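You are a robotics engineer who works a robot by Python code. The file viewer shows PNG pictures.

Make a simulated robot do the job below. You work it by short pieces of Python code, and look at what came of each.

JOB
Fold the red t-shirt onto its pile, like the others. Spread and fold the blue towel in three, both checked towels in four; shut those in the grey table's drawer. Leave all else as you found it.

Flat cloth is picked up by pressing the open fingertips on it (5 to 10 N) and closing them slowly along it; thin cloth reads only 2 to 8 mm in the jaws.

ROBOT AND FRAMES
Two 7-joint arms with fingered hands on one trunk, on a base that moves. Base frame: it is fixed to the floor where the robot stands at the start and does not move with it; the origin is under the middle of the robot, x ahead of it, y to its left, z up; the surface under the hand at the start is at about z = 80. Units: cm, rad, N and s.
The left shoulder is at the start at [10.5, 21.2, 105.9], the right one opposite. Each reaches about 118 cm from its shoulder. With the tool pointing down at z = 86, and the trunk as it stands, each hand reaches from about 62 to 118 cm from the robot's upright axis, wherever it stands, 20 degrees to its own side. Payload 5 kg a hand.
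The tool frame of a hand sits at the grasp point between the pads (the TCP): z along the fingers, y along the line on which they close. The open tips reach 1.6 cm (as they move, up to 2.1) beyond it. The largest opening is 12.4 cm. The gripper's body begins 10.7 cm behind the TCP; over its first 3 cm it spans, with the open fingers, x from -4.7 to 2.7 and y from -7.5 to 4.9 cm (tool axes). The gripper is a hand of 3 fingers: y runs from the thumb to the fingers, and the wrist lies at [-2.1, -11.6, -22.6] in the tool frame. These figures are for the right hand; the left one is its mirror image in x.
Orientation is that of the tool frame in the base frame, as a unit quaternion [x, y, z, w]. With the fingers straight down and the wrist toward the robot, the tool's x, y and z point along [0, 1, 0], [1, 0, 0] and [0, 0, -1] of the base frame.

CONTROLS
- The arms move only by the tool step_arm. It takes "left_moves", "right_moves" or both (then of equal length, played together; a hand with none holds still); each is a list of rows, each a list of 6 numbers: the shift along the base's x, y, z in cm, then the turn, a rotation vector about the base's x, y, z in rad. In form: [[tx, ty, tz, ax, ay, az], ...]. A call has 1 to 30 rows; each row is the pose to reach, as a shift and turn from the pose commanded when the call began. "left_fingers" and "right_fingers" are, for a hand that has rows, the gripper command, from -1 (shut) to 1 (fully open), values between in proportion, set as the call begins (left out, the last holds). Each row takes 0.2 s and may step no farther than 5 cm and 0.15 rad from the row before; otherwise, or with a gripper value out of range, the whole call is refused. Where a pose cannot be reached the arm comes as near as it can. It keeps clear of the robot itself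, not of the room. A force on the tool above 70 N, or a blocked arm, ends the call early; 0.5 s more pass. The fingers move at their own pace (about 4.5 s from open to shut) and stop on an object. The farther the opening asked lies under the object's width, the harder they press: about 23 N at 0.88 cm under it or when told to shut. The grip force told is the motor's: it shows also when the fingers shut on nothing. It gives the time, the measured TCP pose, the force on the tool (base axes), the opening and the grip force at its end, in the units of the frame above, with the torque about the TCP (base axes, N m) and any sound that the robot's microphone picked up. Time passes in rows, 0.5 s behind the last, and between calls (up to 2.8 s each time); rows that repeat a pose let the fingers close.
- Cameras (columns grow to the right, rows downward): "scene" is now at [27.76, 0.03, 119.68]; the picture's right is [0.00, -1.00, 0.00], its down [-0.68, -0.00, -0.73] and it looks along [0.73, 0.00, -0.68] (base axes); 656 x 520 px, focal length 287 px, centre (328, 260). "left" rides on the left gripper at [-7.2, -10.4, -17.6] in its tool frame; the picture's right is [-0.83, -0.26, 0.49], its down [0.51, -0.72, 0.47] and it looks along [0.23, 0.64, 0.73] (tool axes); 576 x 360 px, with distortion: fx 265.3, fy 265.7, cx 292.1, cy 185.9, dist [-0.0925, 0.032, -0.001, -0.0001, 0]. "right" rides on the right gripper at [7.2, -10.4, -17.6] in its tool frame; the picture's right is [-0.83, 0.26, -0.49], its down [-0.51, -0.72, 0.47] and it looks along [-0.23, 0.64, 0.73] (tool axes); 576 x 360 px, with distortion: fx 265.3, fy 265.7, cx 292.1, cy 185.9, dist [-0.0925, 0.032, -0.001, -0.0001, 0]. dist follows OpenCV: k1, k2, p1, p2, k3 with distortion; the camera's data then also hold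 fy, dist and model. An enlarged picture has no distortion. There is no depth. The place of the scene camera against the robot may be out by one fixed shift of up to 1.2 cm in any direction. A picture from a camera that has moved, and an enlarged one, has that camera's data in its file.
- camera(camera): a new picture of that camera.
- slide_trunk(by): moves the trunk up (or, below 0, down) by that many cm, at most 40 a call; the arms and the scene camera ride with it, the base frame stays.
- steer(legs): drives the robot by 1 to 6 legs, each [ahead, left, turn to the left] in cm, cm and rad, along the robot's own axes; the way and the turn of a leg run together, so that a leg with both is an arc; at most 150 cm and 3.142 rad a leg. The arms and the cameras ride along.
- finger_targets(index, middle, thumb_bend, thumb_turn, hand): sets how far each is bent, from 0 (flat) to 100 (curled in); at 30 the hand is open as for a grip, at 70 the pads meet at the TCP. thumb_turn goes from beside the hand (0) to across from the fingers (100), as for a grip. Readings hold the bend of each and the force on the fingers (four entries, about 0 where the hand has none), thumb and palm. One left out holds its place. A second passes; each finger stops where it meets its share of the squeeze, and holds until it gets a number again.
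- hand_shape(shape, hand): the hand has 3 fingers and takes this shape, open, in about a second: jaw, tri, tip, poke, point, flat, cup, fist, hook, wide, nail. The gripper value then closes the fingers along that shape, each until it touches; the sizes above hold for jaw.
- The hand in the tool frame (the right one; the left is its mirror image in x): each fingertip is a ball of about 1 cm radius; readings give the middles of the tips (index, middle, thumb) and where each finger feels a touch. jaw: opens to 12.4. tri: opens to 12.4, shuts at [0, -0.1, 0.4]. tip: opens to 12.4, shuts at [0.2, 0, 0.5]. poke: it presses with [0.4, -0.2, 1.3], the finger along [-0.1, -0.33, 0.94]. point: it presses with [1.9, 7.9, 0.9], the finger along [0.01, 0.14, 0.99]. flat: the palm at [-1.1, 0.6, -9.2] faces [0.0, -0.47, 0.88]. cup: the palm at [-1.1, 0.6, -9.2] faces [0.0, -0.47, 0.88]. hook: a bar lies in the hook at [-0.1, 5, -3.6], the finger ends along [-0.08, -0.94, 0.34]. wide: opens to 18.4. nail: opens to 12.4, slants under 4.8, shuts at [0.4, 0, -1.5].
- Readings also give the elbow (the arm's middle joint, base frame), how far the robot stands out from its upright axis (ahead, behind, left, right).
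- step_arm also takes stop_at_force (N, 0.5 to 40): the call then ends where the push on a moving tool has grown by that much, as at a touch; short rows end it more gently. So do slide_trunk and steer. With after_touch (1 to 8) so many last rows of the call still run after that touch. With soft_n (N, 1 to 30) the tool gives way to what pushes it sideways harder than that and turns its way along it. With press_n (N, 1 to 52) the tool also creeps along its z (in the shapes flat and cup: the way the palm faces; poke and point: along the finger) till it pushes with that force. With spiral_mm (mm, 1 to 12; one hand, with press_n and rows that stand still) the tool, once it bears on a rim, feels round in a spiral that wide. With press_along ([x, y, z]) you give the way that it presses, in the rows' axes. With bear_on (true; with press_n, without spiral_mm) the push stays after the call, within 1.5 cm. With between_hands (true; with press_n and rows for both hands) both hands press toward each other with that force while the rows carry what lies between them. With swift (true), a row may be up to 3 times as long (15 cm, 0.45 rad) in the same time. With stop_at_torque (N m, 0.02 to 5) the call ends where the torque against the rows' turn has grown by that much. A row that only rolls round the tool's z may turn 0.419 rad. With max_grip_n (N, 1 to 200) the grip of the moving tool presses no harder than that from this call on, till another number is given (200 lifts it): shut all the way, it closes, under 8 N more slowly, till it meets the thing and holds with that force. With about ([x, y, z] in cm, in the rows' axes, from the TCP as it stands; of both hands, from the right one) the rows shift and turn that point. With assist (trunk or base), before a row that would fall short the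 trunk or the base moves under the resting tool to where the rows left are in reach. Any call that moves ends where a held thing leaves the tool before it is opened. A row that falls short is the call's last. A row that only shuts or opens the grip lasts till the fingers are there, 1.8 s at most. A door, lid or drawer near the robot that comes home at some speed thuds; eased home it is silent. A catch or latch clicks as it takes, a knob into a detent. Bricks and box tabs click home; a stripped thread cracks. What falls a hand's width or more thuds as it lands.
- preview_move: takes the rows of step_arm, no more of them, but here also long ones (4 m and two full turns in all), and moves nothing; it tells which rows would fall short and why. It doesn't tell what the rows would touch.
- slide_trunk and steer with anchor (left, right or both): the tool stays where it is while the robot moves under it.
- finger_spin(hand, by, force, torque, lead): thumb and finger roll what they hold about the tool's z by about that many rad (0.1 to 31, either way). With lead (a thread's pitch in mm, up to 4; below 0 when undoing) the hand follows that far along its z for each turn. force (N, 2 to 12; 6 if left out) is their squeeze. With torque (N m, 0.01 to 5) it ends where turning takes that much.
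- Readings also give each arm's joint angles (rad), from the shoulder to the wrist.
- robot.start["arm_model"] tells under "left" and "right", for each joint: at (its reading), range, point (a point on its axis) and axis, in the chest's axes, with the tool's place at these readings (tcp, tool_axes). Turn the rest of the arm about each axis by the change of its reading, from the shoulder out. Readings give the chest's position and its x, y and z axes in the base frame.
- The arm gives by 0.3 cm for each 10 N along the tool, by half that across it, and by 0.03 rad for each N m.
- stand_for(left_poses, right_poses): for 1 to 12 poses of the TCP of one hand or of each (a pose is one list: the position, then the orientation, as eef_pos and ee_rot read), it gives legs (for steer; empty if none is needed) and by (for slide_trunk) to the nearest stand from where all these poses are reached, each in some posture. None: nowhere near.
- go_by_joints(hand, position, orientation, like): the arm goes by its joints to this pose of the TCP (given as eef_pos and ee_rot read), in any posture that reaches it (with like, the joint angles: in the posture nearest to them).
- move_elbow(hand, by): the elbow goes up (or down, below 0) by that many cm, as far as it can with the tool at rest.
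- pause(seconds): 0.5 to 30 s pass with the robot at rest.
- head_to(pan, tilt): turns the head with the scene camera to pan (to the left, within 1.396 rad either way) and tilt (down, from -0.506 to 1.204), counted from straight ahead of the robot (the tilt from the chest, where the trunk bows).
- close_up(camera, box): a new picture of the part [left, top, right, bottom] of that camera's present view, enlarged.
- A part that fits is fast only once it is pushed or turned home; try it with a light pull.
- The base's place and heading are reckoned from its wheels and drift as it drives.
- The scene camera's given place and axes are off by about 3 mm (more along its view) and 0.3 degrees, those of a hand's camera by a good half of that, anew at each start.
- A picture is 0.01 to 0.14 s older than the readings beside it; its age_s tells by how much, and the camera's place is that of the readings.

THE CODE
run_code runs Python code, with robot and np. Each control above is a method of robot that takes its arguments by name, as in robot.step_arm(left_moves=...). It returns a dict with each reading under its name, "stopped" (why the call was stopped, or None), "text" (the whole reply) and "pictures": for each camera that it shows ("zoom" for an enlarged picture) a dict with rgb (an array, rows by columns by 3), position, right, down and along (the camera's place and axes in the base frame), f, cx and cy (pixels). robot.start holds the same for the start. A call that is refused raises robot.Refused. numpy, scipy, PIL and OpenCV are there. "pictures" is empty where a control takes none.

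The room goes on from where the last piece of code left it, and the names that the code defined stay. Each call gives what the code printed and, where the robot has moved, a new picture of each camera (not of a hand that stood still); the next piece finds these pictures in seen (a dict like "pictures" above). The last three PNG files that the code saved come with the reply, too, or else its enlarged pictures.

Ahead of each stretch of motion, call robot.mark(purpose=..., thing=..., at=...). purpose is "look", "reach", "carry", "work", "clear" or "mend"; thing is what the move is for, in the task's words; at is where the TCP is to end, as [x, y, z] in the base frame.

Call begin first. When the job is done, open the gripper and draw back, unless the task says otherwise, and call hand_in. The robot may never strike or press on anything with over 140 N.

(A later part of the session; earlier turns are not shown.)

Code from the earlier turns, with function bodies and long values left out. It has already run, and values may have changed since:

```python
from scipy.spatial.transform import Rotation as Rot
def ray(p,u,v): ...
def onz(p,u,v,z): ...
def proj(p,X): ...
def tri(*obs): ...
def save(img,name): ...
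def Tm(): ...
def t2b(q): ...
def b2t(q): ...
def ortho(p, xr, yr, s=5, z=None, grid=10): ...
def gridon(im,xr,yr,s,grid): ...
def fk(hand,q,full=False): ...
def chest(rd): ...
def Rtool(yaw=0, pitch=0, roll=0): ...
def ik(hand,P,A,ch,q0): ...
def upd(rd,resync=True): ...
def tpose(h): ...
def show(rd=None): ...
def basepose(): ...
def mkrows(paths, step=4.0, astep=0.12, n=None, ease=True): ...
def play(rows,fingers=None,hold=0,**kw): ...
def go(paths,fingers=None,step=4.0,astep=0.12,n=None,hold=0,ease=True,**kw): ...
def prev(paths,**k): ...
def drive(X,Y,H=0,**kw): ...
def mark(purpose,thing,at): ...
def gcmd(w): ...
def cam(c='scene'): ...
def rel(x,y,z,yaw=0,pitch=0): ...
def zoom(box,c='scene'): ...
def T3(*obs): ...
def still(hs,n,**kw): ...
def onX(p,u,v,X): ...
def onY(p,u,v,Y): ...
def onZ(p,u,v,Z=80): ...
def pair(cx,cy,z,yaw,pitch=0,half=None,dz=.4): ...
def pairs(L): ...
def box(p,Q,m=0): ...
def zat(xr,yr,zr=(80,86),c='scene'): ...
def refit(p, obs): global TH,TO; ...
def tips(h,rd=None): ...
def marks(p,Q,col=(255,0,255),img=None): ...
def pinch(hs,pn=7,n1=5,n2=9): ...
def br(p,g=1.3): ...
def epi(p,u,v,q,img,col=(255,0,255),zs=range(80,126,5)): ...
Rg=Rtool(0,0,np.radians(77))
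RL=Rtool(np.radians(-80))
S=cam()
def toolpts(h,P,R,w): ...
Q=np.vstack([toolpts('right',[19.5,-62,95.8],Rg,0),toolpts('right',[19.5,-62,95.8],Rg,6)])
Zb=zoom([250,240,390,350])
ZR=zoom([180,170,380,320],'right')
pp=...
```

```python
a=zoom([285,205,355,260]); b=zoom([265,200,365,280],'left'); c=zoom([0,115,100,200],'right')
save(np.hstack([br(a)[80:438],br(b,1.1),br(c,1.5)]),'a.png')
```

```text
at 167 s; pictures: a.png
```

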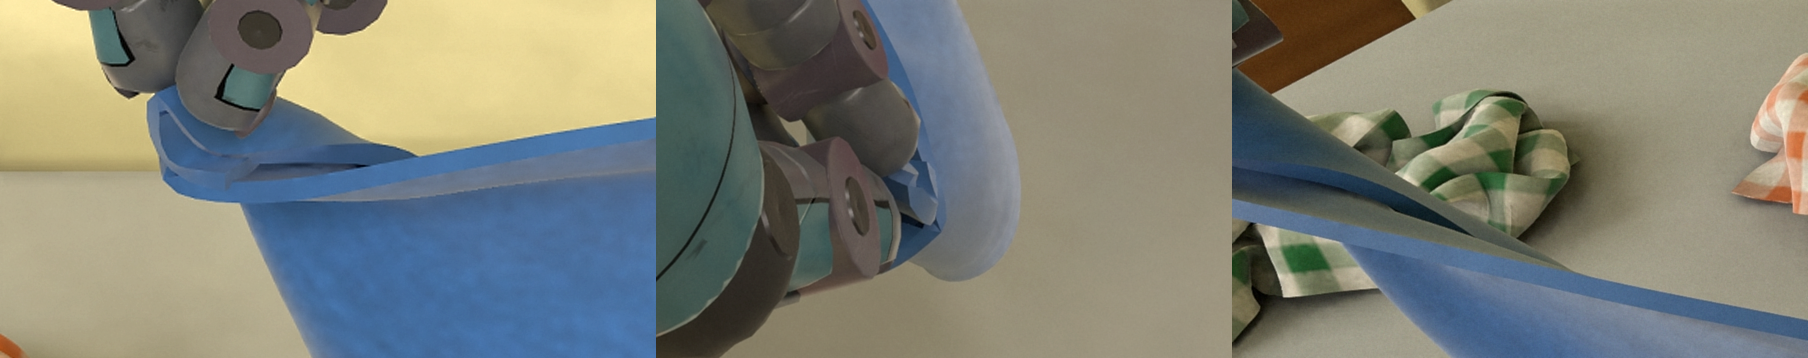

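```python
def swing(c0,c1,a0,a1,sep0,sep1,yl,yr,rollr=(0,0),n=5,pl=(0,0),pr=(0,0),rolll=(0,0)):
    L=[];R=[]
    for t in np.linspace(0,1,n+1)[1:]:
        f=lambda a:a[0]+(a[1]-a[0])*t
        c=np.array(c0)+(np.array(c1)-np.array(c0))*t; a=np.radians(f((a0,a1))); u=np.array([np.cos(a),np.sin(a),0])*f((sep0,sep1))/2
        L.append((c-u,Rtool(np.radians(f(yl)),f(pl),f(rolll)))); R.append((c+u,Rtool(np.radians(f(yr)),f(pr),f(rollr))))
    return {'left':L,'right':R}
pp=swing([19.5,-82,118],[27.5,-68,116],-85.2,-180,36.1,36.1,(-95,15),(5.7,-65),(.45,.2))
prev(pp)
```

```text
17 rows; every row is in reach
left fingertips at the last pose, as now bent (base frame): [[113.5, -43.2, 115.5], [114.0, -41.0, 115.7], [112.2, -42.0, 115.7]]
right fingertips at the last pose, as now bent (base frame): [[80.6, -28.3, 115.6], [78.3, -28.2, 115.2], [79.8, -26.5, 115.5]]
at 167 s; pictures: scene
```

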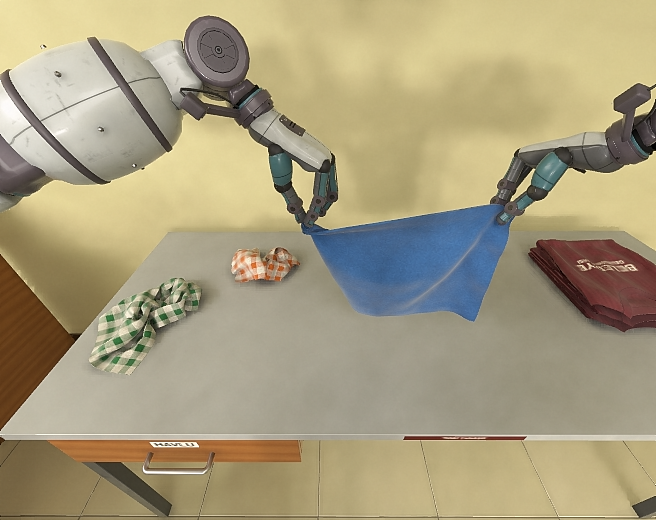

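```python
pp=swing([19.5,-82,118],[27.5,-68,116],-85.2,-165,36.1,36.1,(-95,22),(5.7,-55),(.45,.2))
mark('work','blue towel',[45,-63.3,116])
go(pp); show()
save(br(zat((5,50),(-85,-50),(84,120))),'a.png')
```

```text
t 171.3 stopped None base [-49.4  -68.5    0.01]
  left [ 44.95 -63.22 116.  ] F [ 0.03 -0.31 -0.1 ] w 0.34 gf 0.1 [0.1, 0.0, 0.1, 0.0, 0.0, 0.0] q [ 2.12  0.35 -1.55  1.23  1.05 -1.48  1.26]
  right [ 10.04 -72.68 115.97] F [-0.55 -0.24 -0.3 ] w 0.0 gf 22.8 [0.1, 0.0, 0.0, 0.0, 0.0, 0.0] q [ 2.24  0.54 -1.58  2.21 -1.83  2.01 -0.56]
   ["left joints allow a turn about the tool's z of: [2.094, -1.047]", "right joints allow a turn about the tool's z of: [4.014, -2.094]"]
at 172 s; pictures: scene, right, left, a.png
```

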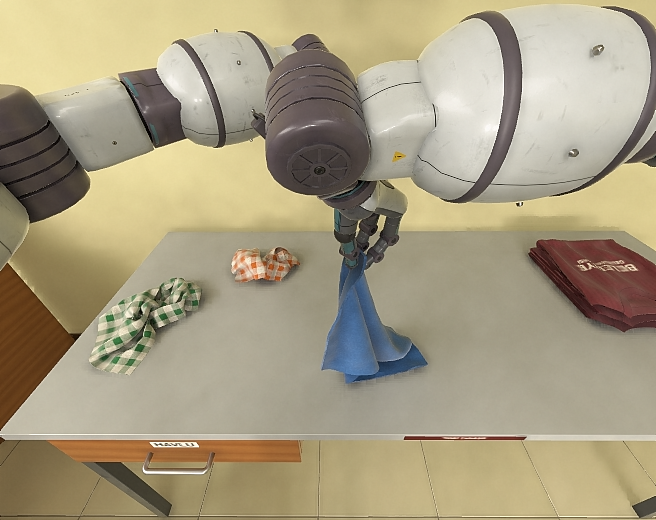

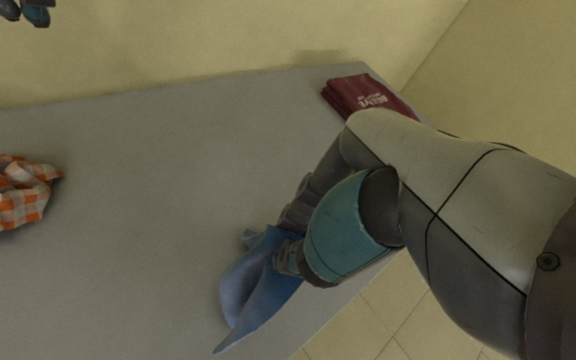

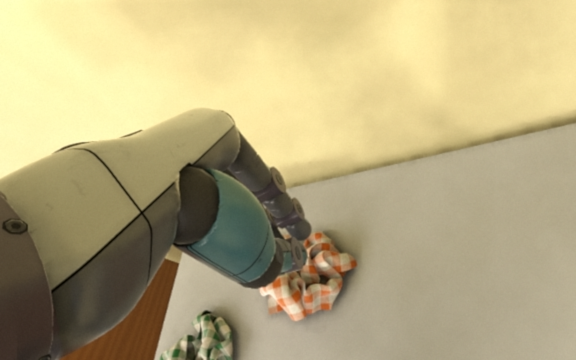

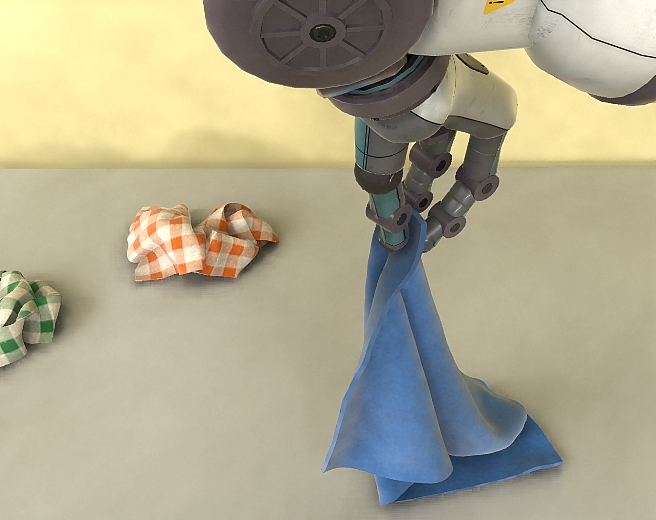

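```python
Zb=zoom([305,320,405,399]); ZR=zoom([190,250,330,360],'right')
save(np.hstack([br(Zb),np.vstack([br(ZR,1.6),np.zeros((162,576,3),np.uint8)])]),'a.png')
print('C',T3((seen['scene'],321.5,369),(seen['right'],213,353)))
```

```text
C (array([  7.02, -66.49,  88.71]), array([0.44, 0.44]))
at 173 s; pictures: a.png
```

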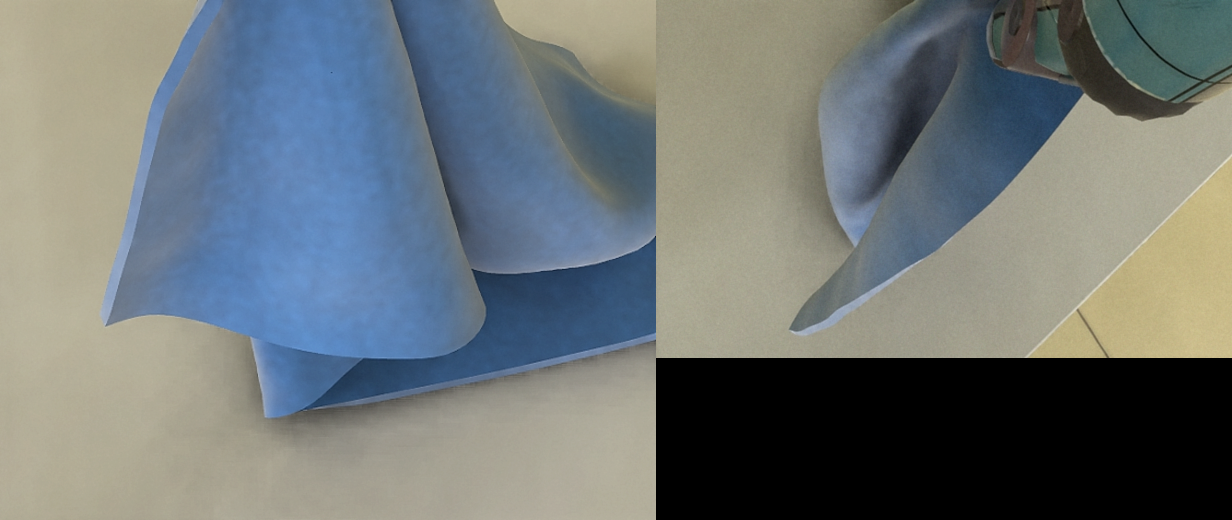

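```python
Rgl=Rtool(0,0,-np.radians(77))
pp={'left':[([30,-58,108],Rtool(.1,0,-.7)),([16,-66,101.5],Rgl)],'right':[([14,-78,121],Rtool(np.radians(-52),0,.2)),([19,-84,125],Rtool(np.radians(-50),0,.2))]}
prev(pp)
mark('mend','blue towel',[16,-66,101.5])
go(pp,fingers={'left':gcmd(6)}); show()
S=cam(); Zb=zat((8,25),(-95,-70),(84,108)); ZL=zoom([180,120,440,330],'left')
save(np.hstack([br(Zb),np.vstack([br(ZL,1.1),np.zeros((162,576,3),np.uint8)])]),'a.png')
```

```text
13 rows; every row is in reach
left fingertips at the last pose, as now bent (base frame): [[86.8, -29.5, 102.3], [87.0, -28.9, 99.9], [85.7, -28.6, 101.4]]
right fingertips at the last pose, as now bent (base frame): [[83.0, -46.5, 124.6], [80.9, -47.2, 124.2], [81.6, -45.1, 124.5]]
t 176.4 stopped None base [-49.39 -68.5    0.01]
  left [ 16.09 -65.91 101.53] F [-0.14 -0.17  0.3 ] w 5.81 gf 0.1 [0.0, 0.0, 0.1, 0.1, 0.0, 0.0] q [ 1.14  1.   -1.09  2.09  0.69 -0.18  1.81]
  right [ 19.06 -83.88 124.99] F [-0.28 -0.12 -0.3 ] w 0.0 gf 22.8 [0.1, 0.0, 0.0, 0.0, 0.1, 0.1] q [ 2.54  0.76 -1.79  2.06 -1.8   1.73 -1.  ]
   ["left joints allow a turn about the tool's z of: [6.283, -2.967]", "right joints allow a turn about the tool's z of: [4.538, -1.571]"]
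at 177 s; pictures: scene, right, left, a.png
```

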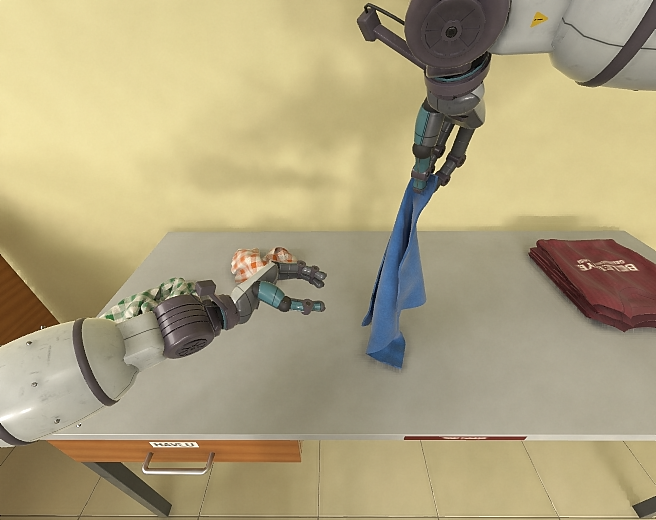

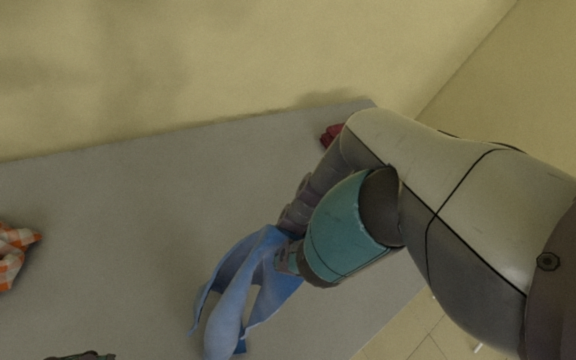

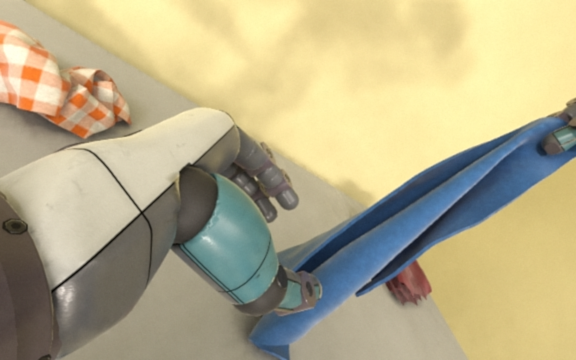

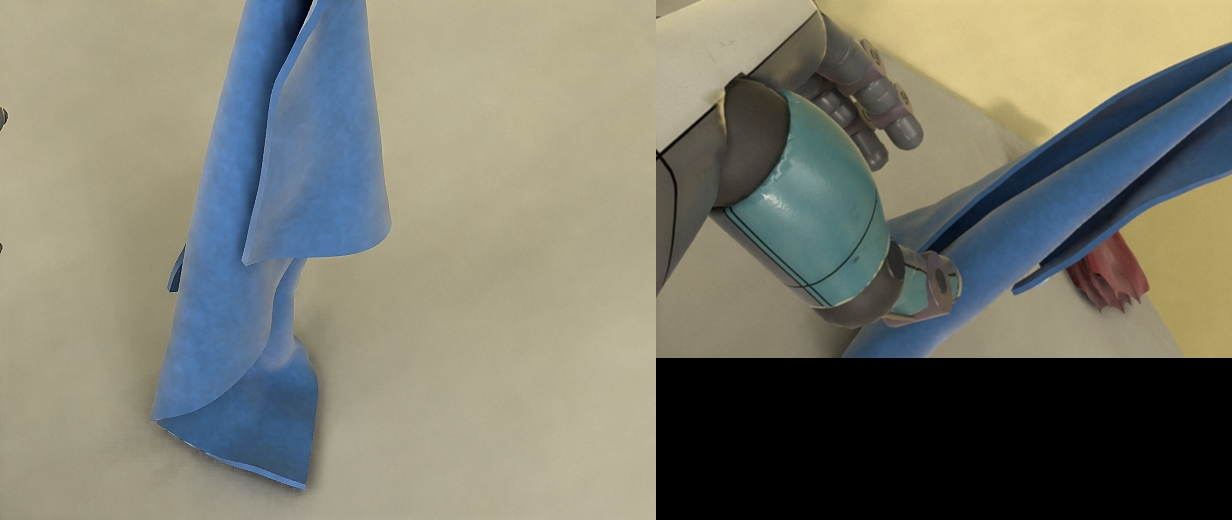

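```python
ZR=zoom([170,215,330,360],'right'); ZL=zoom([290,200,450,320],'left')
a=epi(Zb,243,264,ZL,br(ZL,1.1),zs=range(92,104,1)); a=epi(Zb,390,232,ZL,a,(255,255,0),zs=range(90,104,2)); a=epi(Zb,190,250,ZL,a,(0,255,0),zs=range(88,104,2))
b=epi(Zb,243,264,ZR,br(ZR,1.5),zs=range(92,104,1)); b=epi(Zb,390,232,ZR,b,(255,255,0),zs=range(90,104,2)); b=epi(Zb,190,250,ZR,b,(0,255,0),zs=range(88,104,2))
save(np.hstack([a,b]),'a.png')
print('C',T3((Zb,243,264),(seen['left'],357,294)))
```

```text
C (array([ 14.17, -80.64,  98.13]), array([0.22, 0.22]))
at 181 s; pictures: a.png
```

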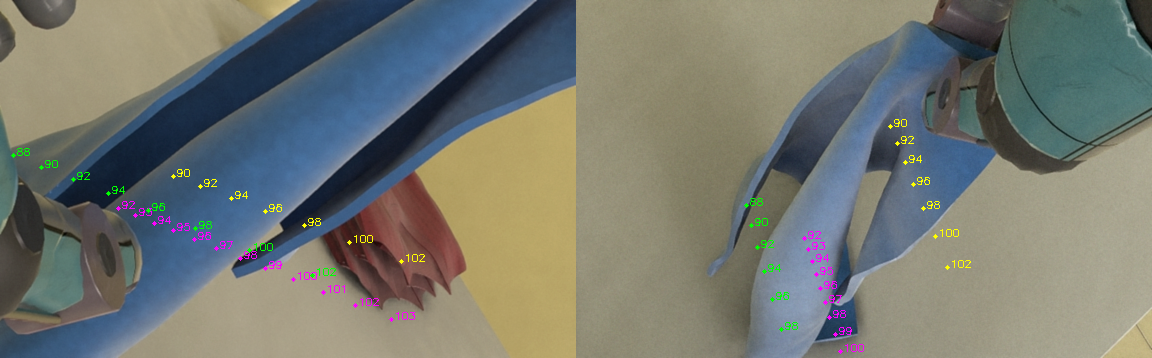

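```python
print(onZ(Zb,190,250,96.5),onZ(Zb,390,232,98.5),T3((Zb,257,200),(ZL,345,222)))
Rc=Rtool(np.radians(28),0,-np.radians(77)); zc=Rc[:,2]; PC=np.array([14.4,-82.6,100.5])
pp={'left':[(PC-10*zc,Rtool(np.radians(22),0,-np.radians(77))),(PC-5*zc,Rc)]}
prev(pp); go(pp,fingers={'left':gcmd(3.2)},step=3); show()
Zb=zat((8,22),(-90,-72),(94,106)); ZL=zoom([230,160,410,310],'left');ZR=zoom([160,235,300,360],'right')
Q=toolpts('left',PC,Rc,3.2)
save(np.hstack([marks(Zb,Q,img=br(Zb))[100:458],marks(ZL,Q,img=br(ZL,1.1))]),'a.png'); save(marks(ZR,Q,img=br(ZR,1.5)),'b.png')
```

```text
[ 17.01 -78.33  96.5 ] [ 16.49 -89.07  98.5 ] (array([ 14.02, -80.75, 102.97]), array([0.27, 0.27]))
6 rows; every row is in reach
left fingertips at the last pose, as now bent (base frame): [[82.2, -38.8, 102.3], [82.0, -38.1, 100.0], [74.1, -39.1, 101.5]]
t 184.7 stopped None base [-49.4  -68.5    0.01]
  left [ 12.1  -78.21 101.64] F [-0.05 -0.13  0.3 ] w 3.0 gf 0.2 [0.0, 0.0, 0.0, 0.0, 0.0, 0.0] q [ 0.62  0.38 -0.74  2.3  -0.24 -0.93  2.05]
  right [ 19.01 -83.96 124.98] F [-0.28 -0.12 -0.4 ] w 0.0 gf 22.8 [0.0, 0.1, 0.1, 0.0, 0.0, 0.0] q [ 2.54  0.77 -1.79  2.06 -1.8   1.72 -1.  ]
   ["left joints allow a turn about the tool's z of: [5.411, -1.745]"]
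at 186 s; pictures: scene, left, a.png, b.png
```

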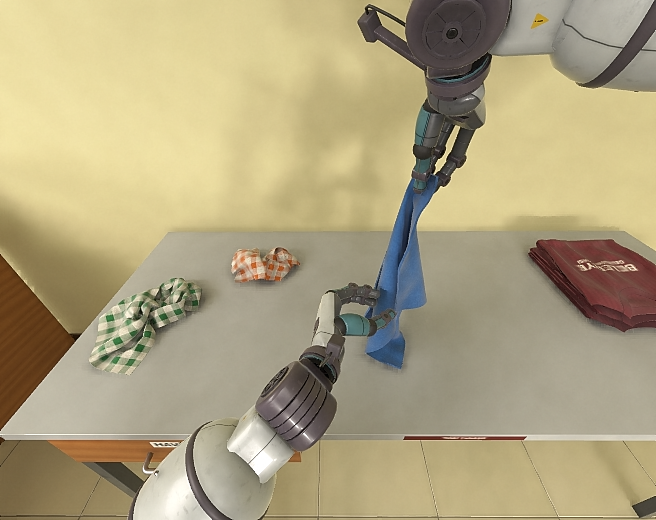

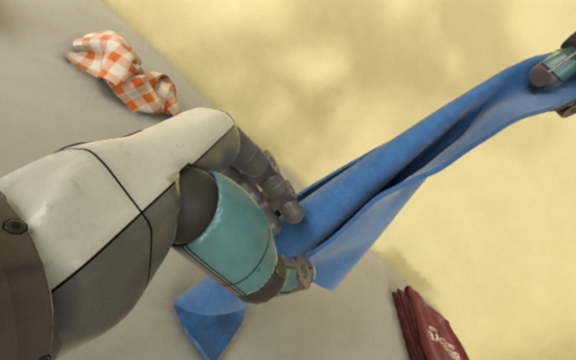

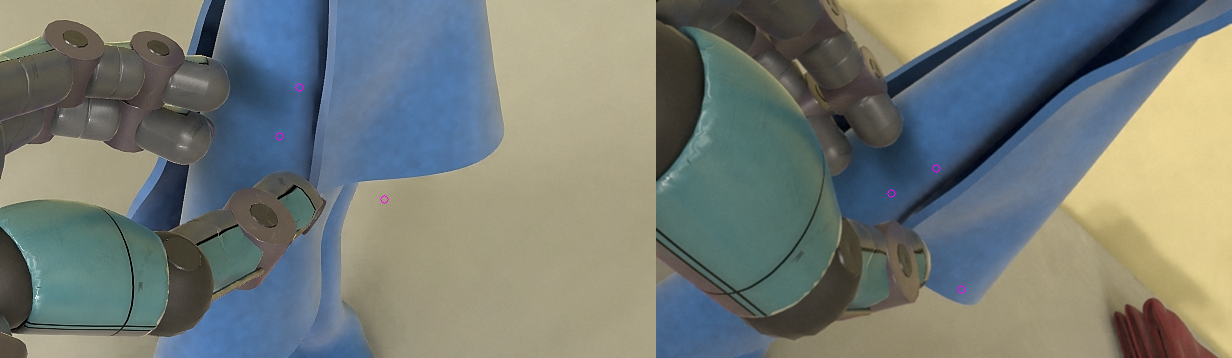

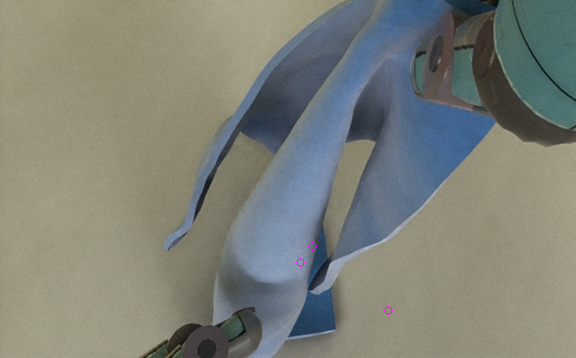

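```python
PC=np.array([14.1,-82.9,100.5])
go({'left':[(PC-2.5*zc-[.3,.1,0],Rc),(PC,Rc)]},step=1.6)
still(['left'],6,fingers=-1); show()
Zb=zat((8,22),(-90,-72),(94,106)); ZL=zoom([230,160,410,310],'left');ZR=zoom([160,235,300,360],'right')
save(np.hstack([br(Zb)[100:458],br(ZL,1.1),br(ZR,1.5)]),'a.png')
```

```text
t 189.6 stopped None base [-49.4  -68.5    0.01]
  left [ 14.12 -82.89 100.46] F [-0.17  0.14  0.3 ] w 0.0 gf 22.8 [0.1, 0.0, 0.1, 0.0, 0.1, 0.1] q [ 0.66  0.28 -0.79  2.2  -0.29 -0.92  2.05]
  right [ 19.02 -83.99 124.96] F [-0.33 -0.25 -0.4 ] w 0.0 gf 22.8 [0.1, 0.0, 0.1, 0.0, 0.1, 0.0] q [ 2.54  0.77 -1.79  2.06 -1.8   1.72 -1.  ]
   ["left joints allow a turn about the tool's z of: [5.411, -1.92]"]
at 190 s; pictures: scene, left, a.png
```

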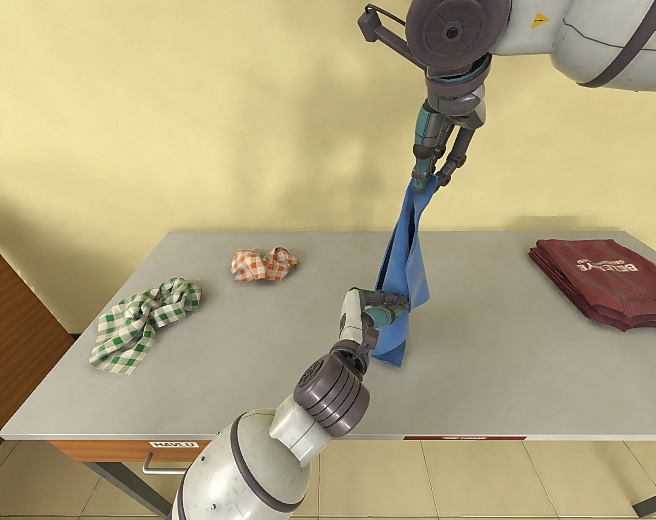

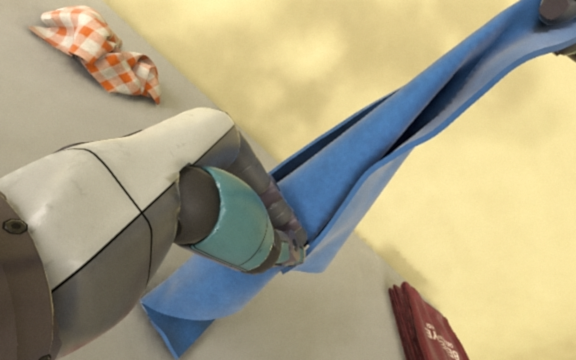

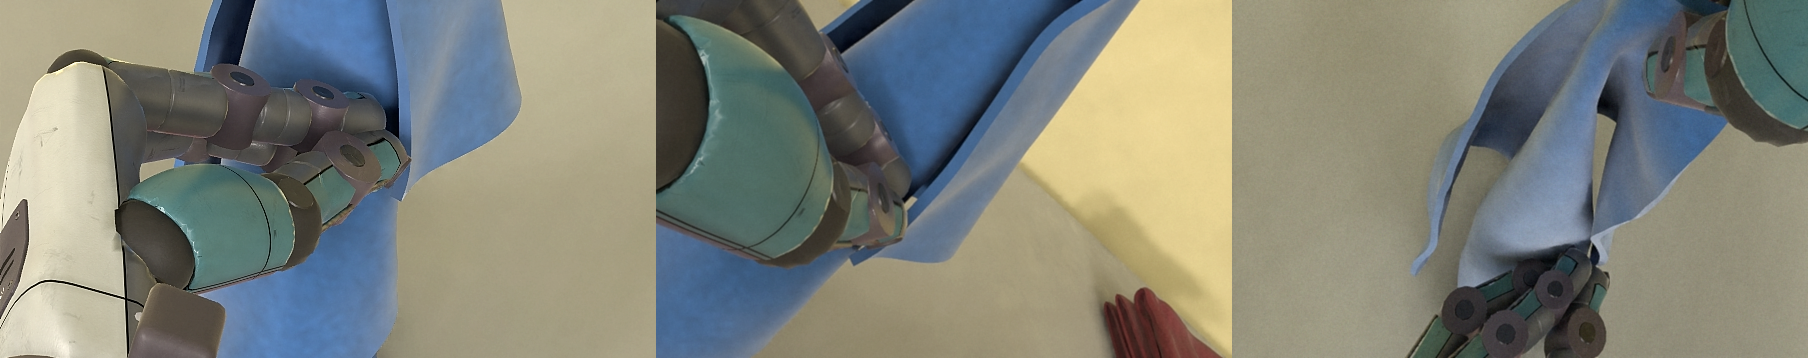

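```python
print('C',T3((Zb,403,301),(ZL,196,264)),T3((Zb,403,301),(ZL,196,264),(ZR,372,262)))
print('fold',T3((Zb,520,200),(ZL,292,258)),'edge',T3((Zb,403,215),(ZL,300,158)))
print(tips('left'))
Zb2=zoom([385,280,430,325]); ZL2=zoom([270,225,340,285],'left');ZR2=zoom([225,300,275,350],'right')
save(np.hstack([br(Zb2)[80:438],br(ZL2,1.1),br(ZR2,1.5)]),'a.png')
```

```text
C (array([ 17.67, -87.17,  94.29]), array([0.18, 0.18])) (array([ 14.77, -85.56,  97.05]), array([0.59, 0.42, 0.2 ]))
fold (array([ 22.27, -93.07,  94.96]), array([0.47, 0.47])) edge (array([ 14.02, -84.35, 103.23]), array([0.43, 0.43]))
[[ 14.62 -83.17 100.77]
 [ 14.2  -82.82  98.89]
 [ 13.62 -83.61 100.04]]
at 190 s; pictures: a.png
```

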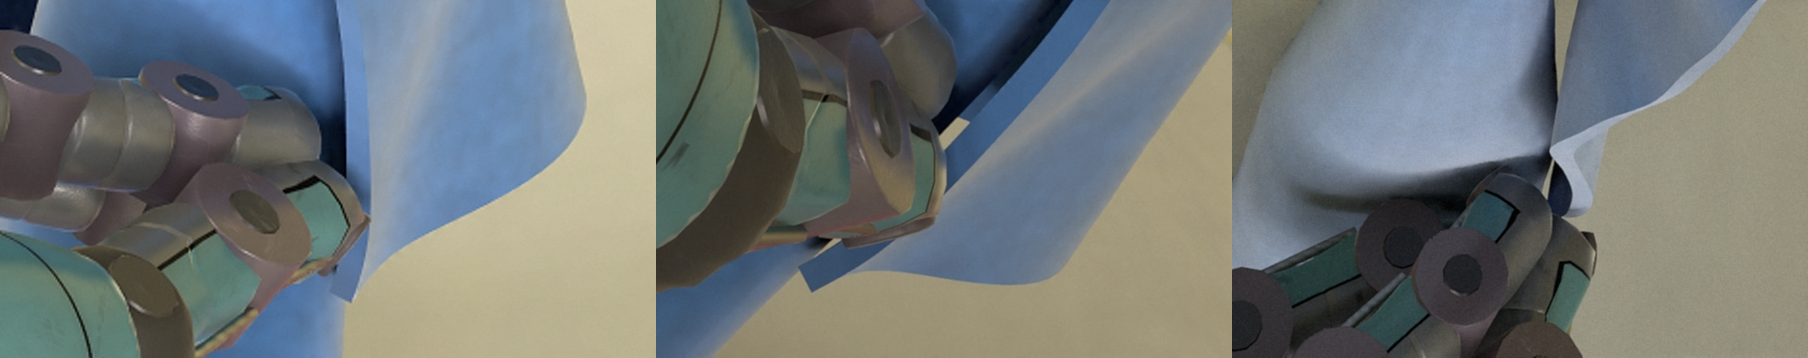

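```python
Rgl=Rtool(0.1,0,-np.radians(72))
mark('mend','blue towel',[12,-59,96])
Rr=Rtool(np.radians(-50),0,.2)
pp={'left':[(PC-7*zc,Rc),([11,-68,100],Rtool(.3,0,-1.3)),([12,-59,96],Rgl)],'right':[([19,-84,124.5],Rr),([18,-81,120],Rr),([15.5,-75,117],Rr)]}
prev(pp); go(pp,fingers={'left':gcmd(6)},step=3); show()
Zb=zat((5,25),(-88,-60),(82,104)); ZL=zoom([200,140,460,340],'left');ZR=zoom([150,215,330,360],'right')
save(br(Zb),'a.png'); save(np.hstack([br(ZL,1.1),br(ZR,1.5)]),'b.png')
```

```text
8 rows; every row is in reach
left fingertips at the last pose, as now bent (base frame): [[85.8, -21.3, 96.4], [85.8, -20.6, 94.5], [84.9, -20.7, 95.6]]
right fingertips at the last pose, as now bent (base frame): [[83.4, -36.9, 116.7], [81.2, -37.5, 116.2], [81.9, -35.4, 116.6]]
t 192.9 stopped None base [-49.4  -68.5    0.01]
  left [ 11.97 -58.94  96.08] F [-0.16 -0.39  0.3 ] w 5.83 gf 0.0 [0.0, 0.0, 0.0, 0.0, 0.0, 0.0] q [ 0.82  1.11 -0.87  2.16  0.47 -0.19  1.92]
  right [ 15.47 -74.97 117.05] F [-0.28 -0.12  0.1 ] w 0.0 gf 23.6 [0.0, 0.0, 0.1, 0.0, 0.1, 0.0] q [ 2.44  0.59 -1.81  2.13 -1.81  1.74 -0.74]
   ["left joints allow a turn about the tool's z of: [6.283, -3.142]", "right joints allow a turn about the tool's z of: [4.363, -1.92]"]
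at 194 s; pictures: scene, right, left, a.png, b.png
```

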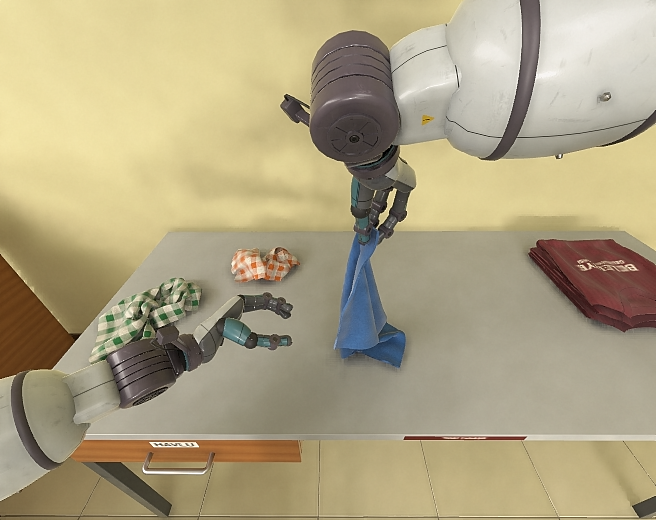

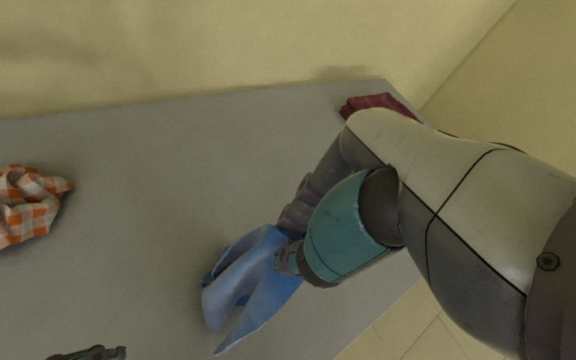

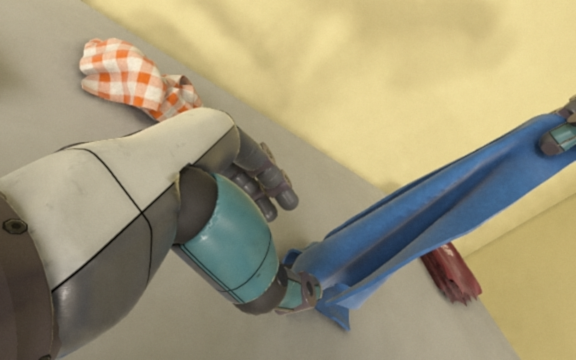

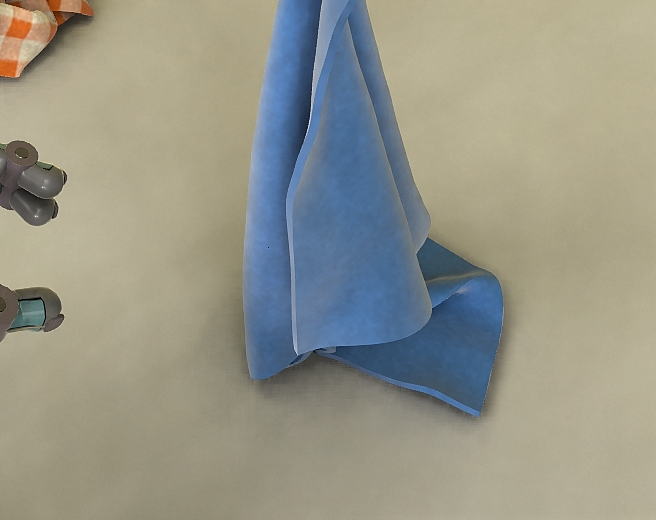

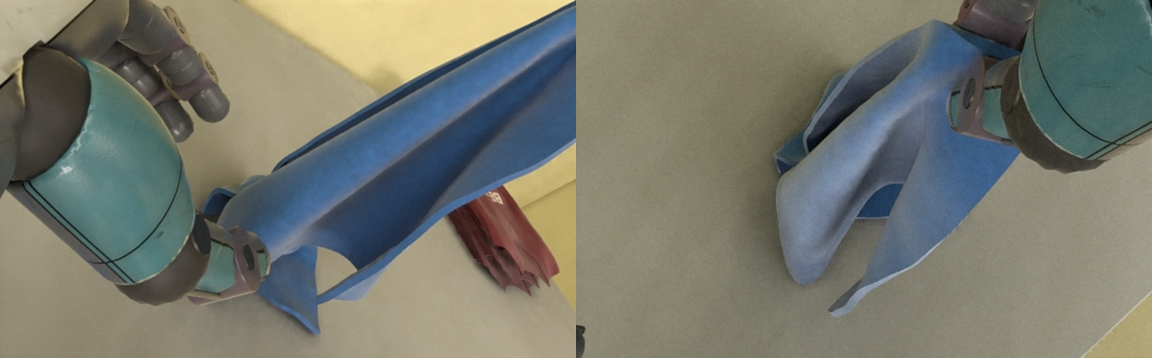

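```python
print('C',T3((Zb,297,354),(ZL,318,303),(ZR,257,316)))
print('flap right',T3((Zb,428,322),(ZL,360,298)))
b=epi(Zb,246,270,ZR,br(ZR,1.5),zs=range(84,100,2),col=(0,255,0)); a=epi(Zb,246,270,ZL,br(ZL,1.1),zs=range(84,100,2),col=(0,255,0))
a=epi(Zb,292,290,ZL,a,zs=range(88,100,1)); b=epi(Zb,292,290,ZR,b,zs=range(88,100,1))
save(np.hstack([a,b]),'a.png')
for z in(86,88,90,92): print(onZ(Zb,246,270,z))
```

```text
C (array([ 10.47, -72.4 ,  89.75]), array([1.26, 0.94, 1.85]))
flap right (array([ 12.21, -81.42,  88.73]), array([1.01, 1.01]))
[ 19.5  -71.14  86.  ]
[ 17.88 -71.04  88.  ]
[ 16.26 -70.95  90.  ]
[ 14.64 -70.85  92.  ]
at 194 s; pictures: a.png
```

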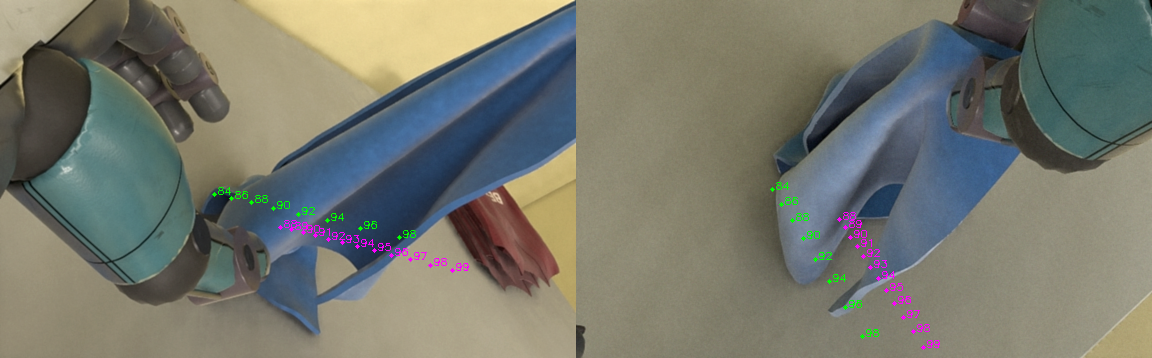

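```python
Zb=zat((5,25),(-88,-60),(82,104)); ZL=zoom([200,140,460,340],'left');ZR=zoom([150,215,330,360],'right')
save(br(Zb),'a.png'); save(np.hstack([br(ZL,1.1),br(ZR,1.5)]),'b.png')
```

```text
at 197 s; pictures: a.png, b.png
```

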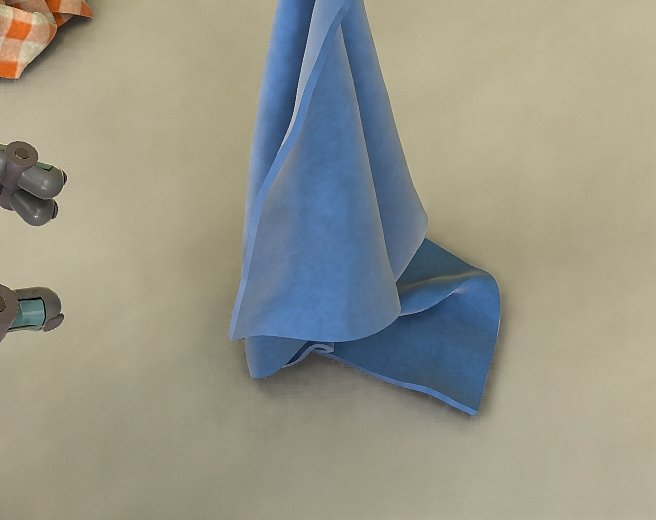

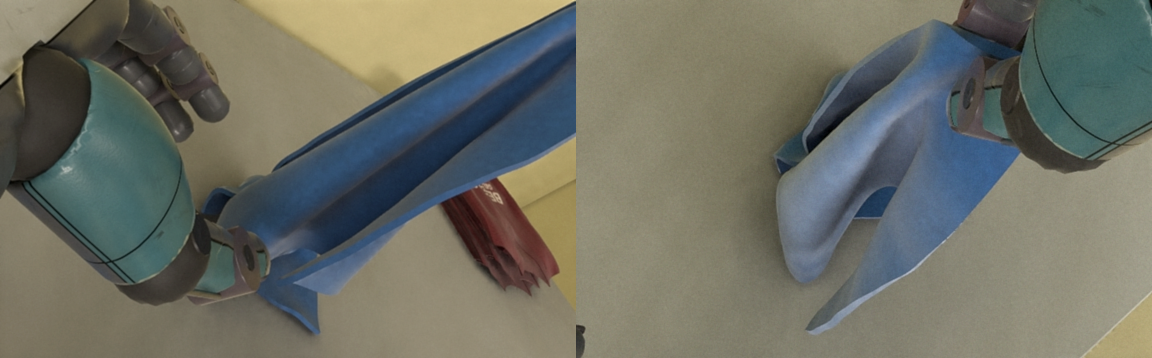

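```python
Zb2=zat((5,25),(-88,-60),(82,104)); ZL2=zoom([200,140,460,340],'left');ZR2=zoom([150,215,330,360],'right')
print(np.abs(Zb2['rgb'].astype(float)-Zb['rgb']).mean())
print('C before',T3((Zb,232,339),(ZL,294,286),(ZR,233,333)))
Zb,ZL,ZR=Zb2,ZL2,ZR2
save(br(Zb),'a.png'); save(np.hstack([br(ZL,1.1),br(ZR,1.5)]),'b.png')
```

```text
0.7950828642901814
C before (array([ 10.8 , -69.7 ,  90.47]), array([0.41, 0.66, 0.8 ]))
at 197 s; pictures: a.png, b.png
```

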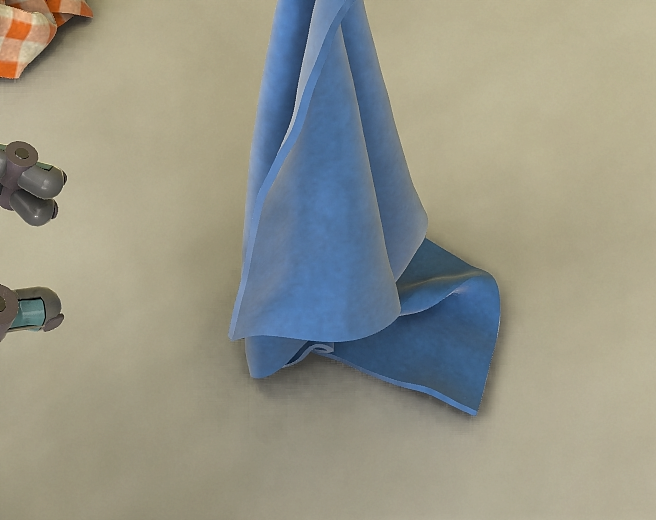

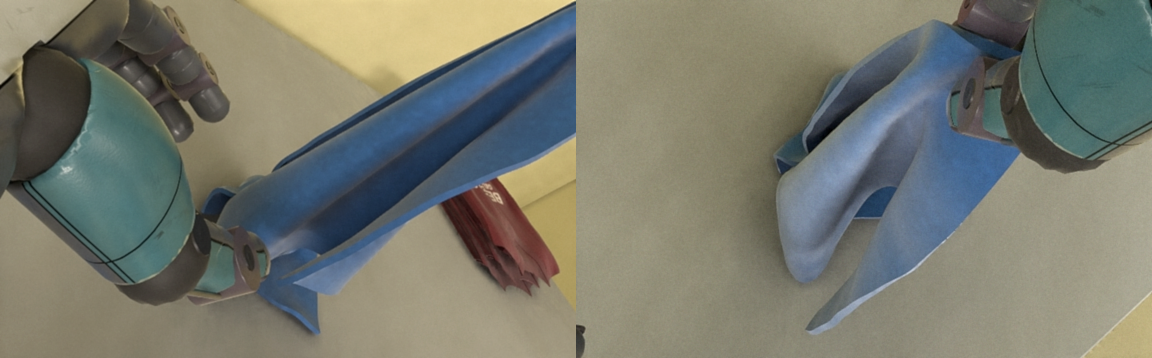

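```python
print(T3((Zb,232,339),(ZL,294,286)),T3((Zb,232,339),(ZR,233,333)),T3((Zb,340,342),(ZL,325,293)))
Rc=Rtool(np.radians(14),0,-np.radians(72)); zc=Rc[:,2]; PC=np.array([10.7,-72.0,93.0])
pp={'left':[(PC-6*zc,Rc),(PC,Rc)]}
prev(pp); mark('mend','blue towel',PC)
go(pp,fingers={'left':gcmd(3.6)},step=2.2); show()
Zb=zat((5,18),(-80,-62),(86,98)); ZL=zoom([230,170,410,320],'left');ZR=zoom([150,260,290,360],'right')
save(np.hstack([br(Zb)[100:458],br(ZL,1.1),br(ZR,1.5)]),'a.png')
```

```text
(array([ 10.49, -70.04,  90.59]), array([0.33, 0.33])) (array([ 11.35, -69.62,  89.85]), array([0.48, 0.48])) (array([ 11.61, -76.39,  88.55]), array([0.45, 0.45]))
5 rows; every row is in reach
left fingertips at the last pose, as now bent (base frame): [[83.1, -33.4, 93.7], [83.3, -32.7, 91.4], [75.2, -31.8, 92.9]]
t 198.6 stopped None base [-49.39 -68.5    0.01]
  left [ 10.7  -71.97  93.04] F [-0.13  0.05  0.2 ] w 3.41 gf 0.1 [0.1, 0.0, 0.1, 0.0, 0.0, 0.1] q [ 0.62  0.69 -0.75  2.21  0.08 -0.58  1.96]
  right [ 15.51 -74.93 117.06] F [-0.42 -0.29 -0.3 ] w 0.0 gf 23.0 [0.1, 0.0, 0.0, 0.0, 0.0, 0.0] q [ 2.44  0.59 -1.81  2.13 -1.81  1.74 -0.74]
   ["left joints allow a turn about the tool's z of: [5.76, -2.094]"]
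at 199 s; pictures: scene, left, a.png
```

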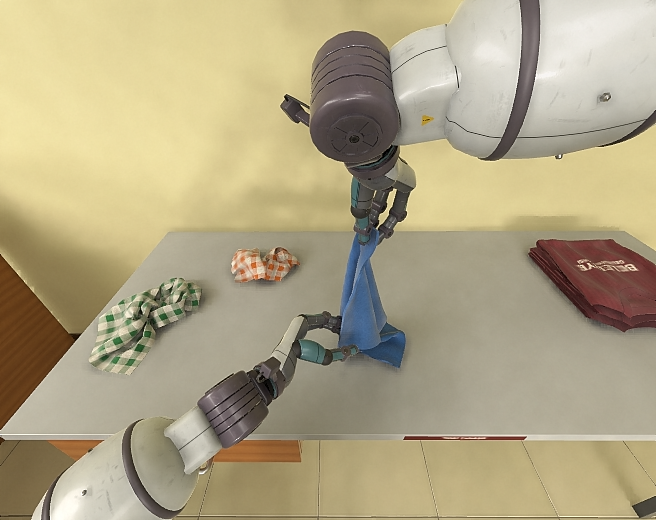

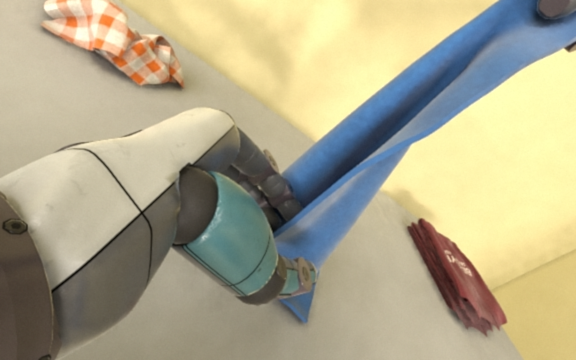

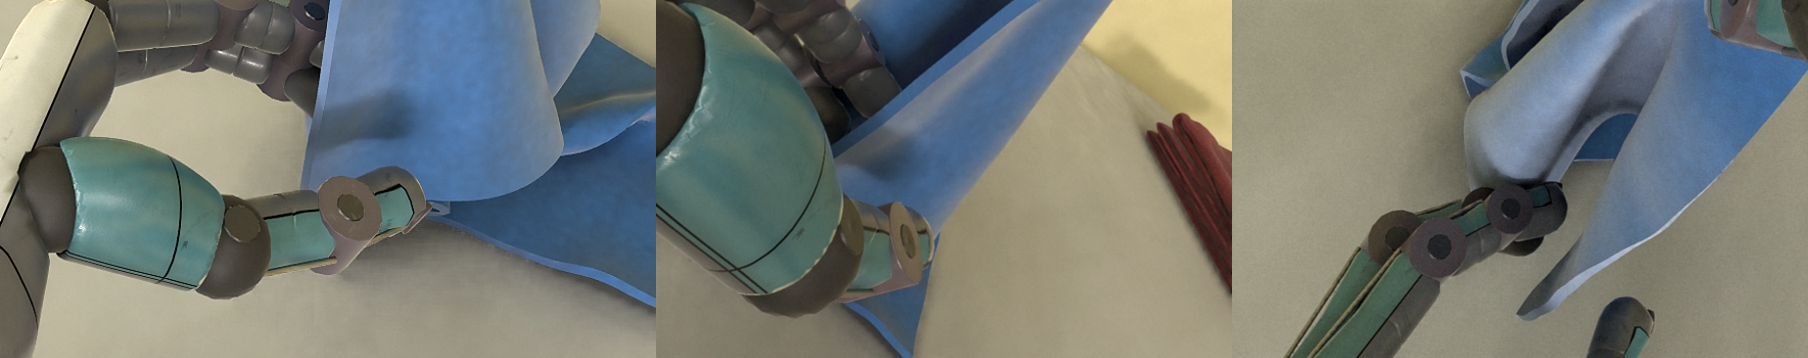

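```python
still(['left'],7,fingers=-1); show()
def Rx(t): return Rot.from_euler('x',t).as_matrix()
D=np.radians
pp={'left':[([8,-66,100],Rtool(D(10),0,-1.1)),([12,-62,112],Rtool(D(5),0,-.8)),([20,-64,124],Rtool(0,0,-.5))],
    'right':[([16,-80,119],Rx(.15)@Rtool(D(-75))),([18,-84,122],Rx(.25)@Rtool(D(-105))),([21,-88.3,124],Rx(.35)@Rtool(D(-135)))]}
for a,b in zip(pp['left'],pp['right']): print(np.linalg.norm(np.array(a[0])-b[0]))
prev(pp,step=3)
ZL=zoom([230,170,410,320],'left');ZR=zoom([150,260,290,360],'right')
save(np.hstack([br(ZL,1.1),br(ZR,1.5)]),'a.png')
```

```text
t 202.2 stopped None base [-49.4  -68.5    0.01]
  left [ 10.69 -71.99  93.06] F [ 0.26 -0.1   0.3 ] w 0.0 gf 23.0 [0.1, 0.1, 0.1, 0.0, 0.1, 0.0] q [ 0.62  0.69 -0.75  2.21  0.08 -0.58  1.96]
  right [ 15.52 -74.95 117.04] F [-0.42 -0.29 -0.3 ] w 0.0 gf 23.5 [0.0, 0.1, 0.1, 0.0, 0.1, 0.0] q [ 2.44  0.59 -1.81  2.13 -1.81  1.74 -0.74]
   ["left joints allow a turn about the tool's z of: [5.76, -2.094]"]
24.919871588754223
24.899799195977465
24.32056742759099
15 rows; every row is in reach
left fingertips at the last pose, as now bent (base frame): [[91.3, -29.4, 123.8], [91.8, -27.6, 122.8], [90.0, -28.0, 123.6]]
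right fingertips at the last pose, as now bent (base frame): [[82.2, -51.8, 123.3], [81.3, -49.7, 123.8], [83.5, -50.3, 124.0]]
at 202 s; pictures: scene, left, a.png
```

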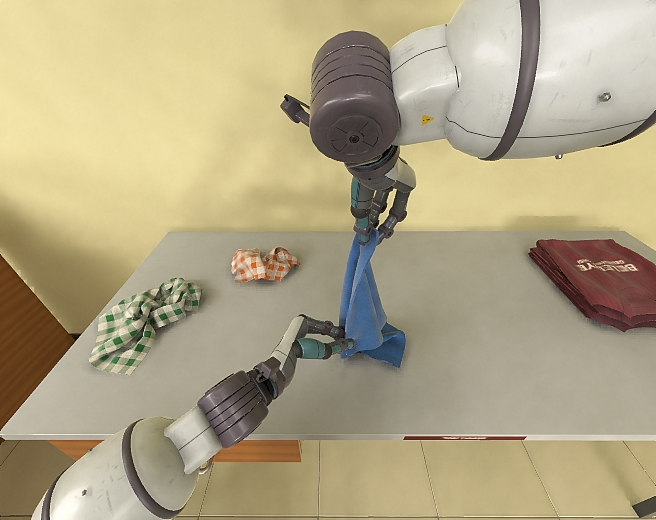

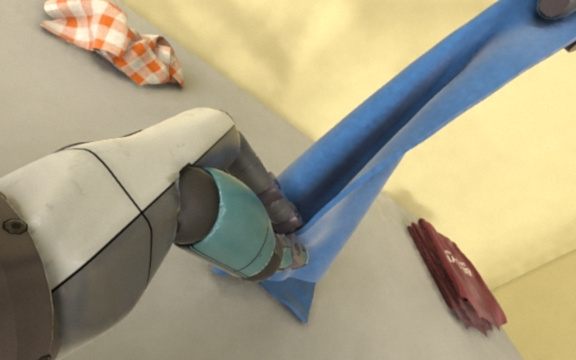

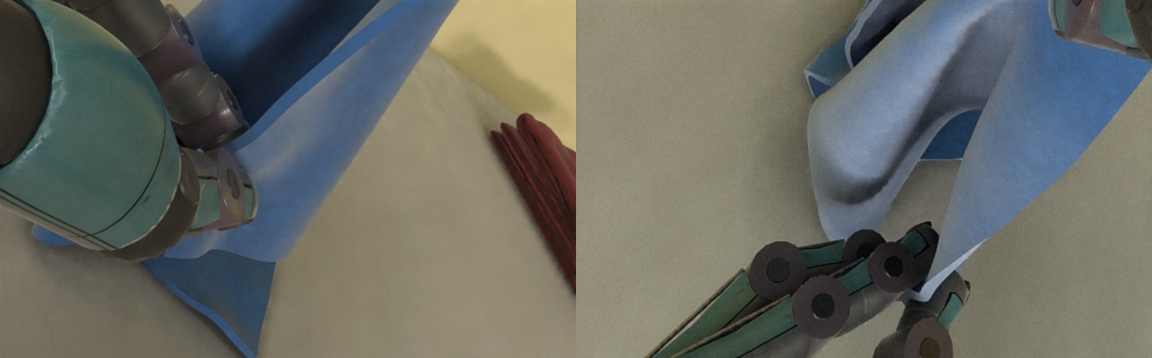

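```python
mark('work','blue towel',[20,-64,124])
go(pp,step=3); show()
save(br(zat((10,30),(-95,-58),(80,128))),'a.png')
```

```text
t 205.7 stopped None base [-49.4  -68.5    0.01]
  left [ 19.92 -64.   124.01] F [ 0.29 -2.16 -0.5 ] w 0.0 gf 23.2 [0.0, 0.0, 0.0, 0.0, 0.0, 0.0] q [ 1.73  0.76 -0.9   2.06  1.17 -1.45  1.32]
  right [ 21.01 -88.33 124.04] F [0.08 1.56 0.3 ] w 0.0 gf 23.0 [0.0, 0.0, 0.2, 0.0, 0.0, 0.0] q [ 2.57  0.6  -2.05  1.46 -0.89  1.94 -0.1 ]
   ["left joints allow a turn about the tool's z of: [4.014, -1.92]", "right joints allow a turn about the tool's z of: [2.967, -2.967]"]
at 206 s; pictures: scene, right, left, a.png
```

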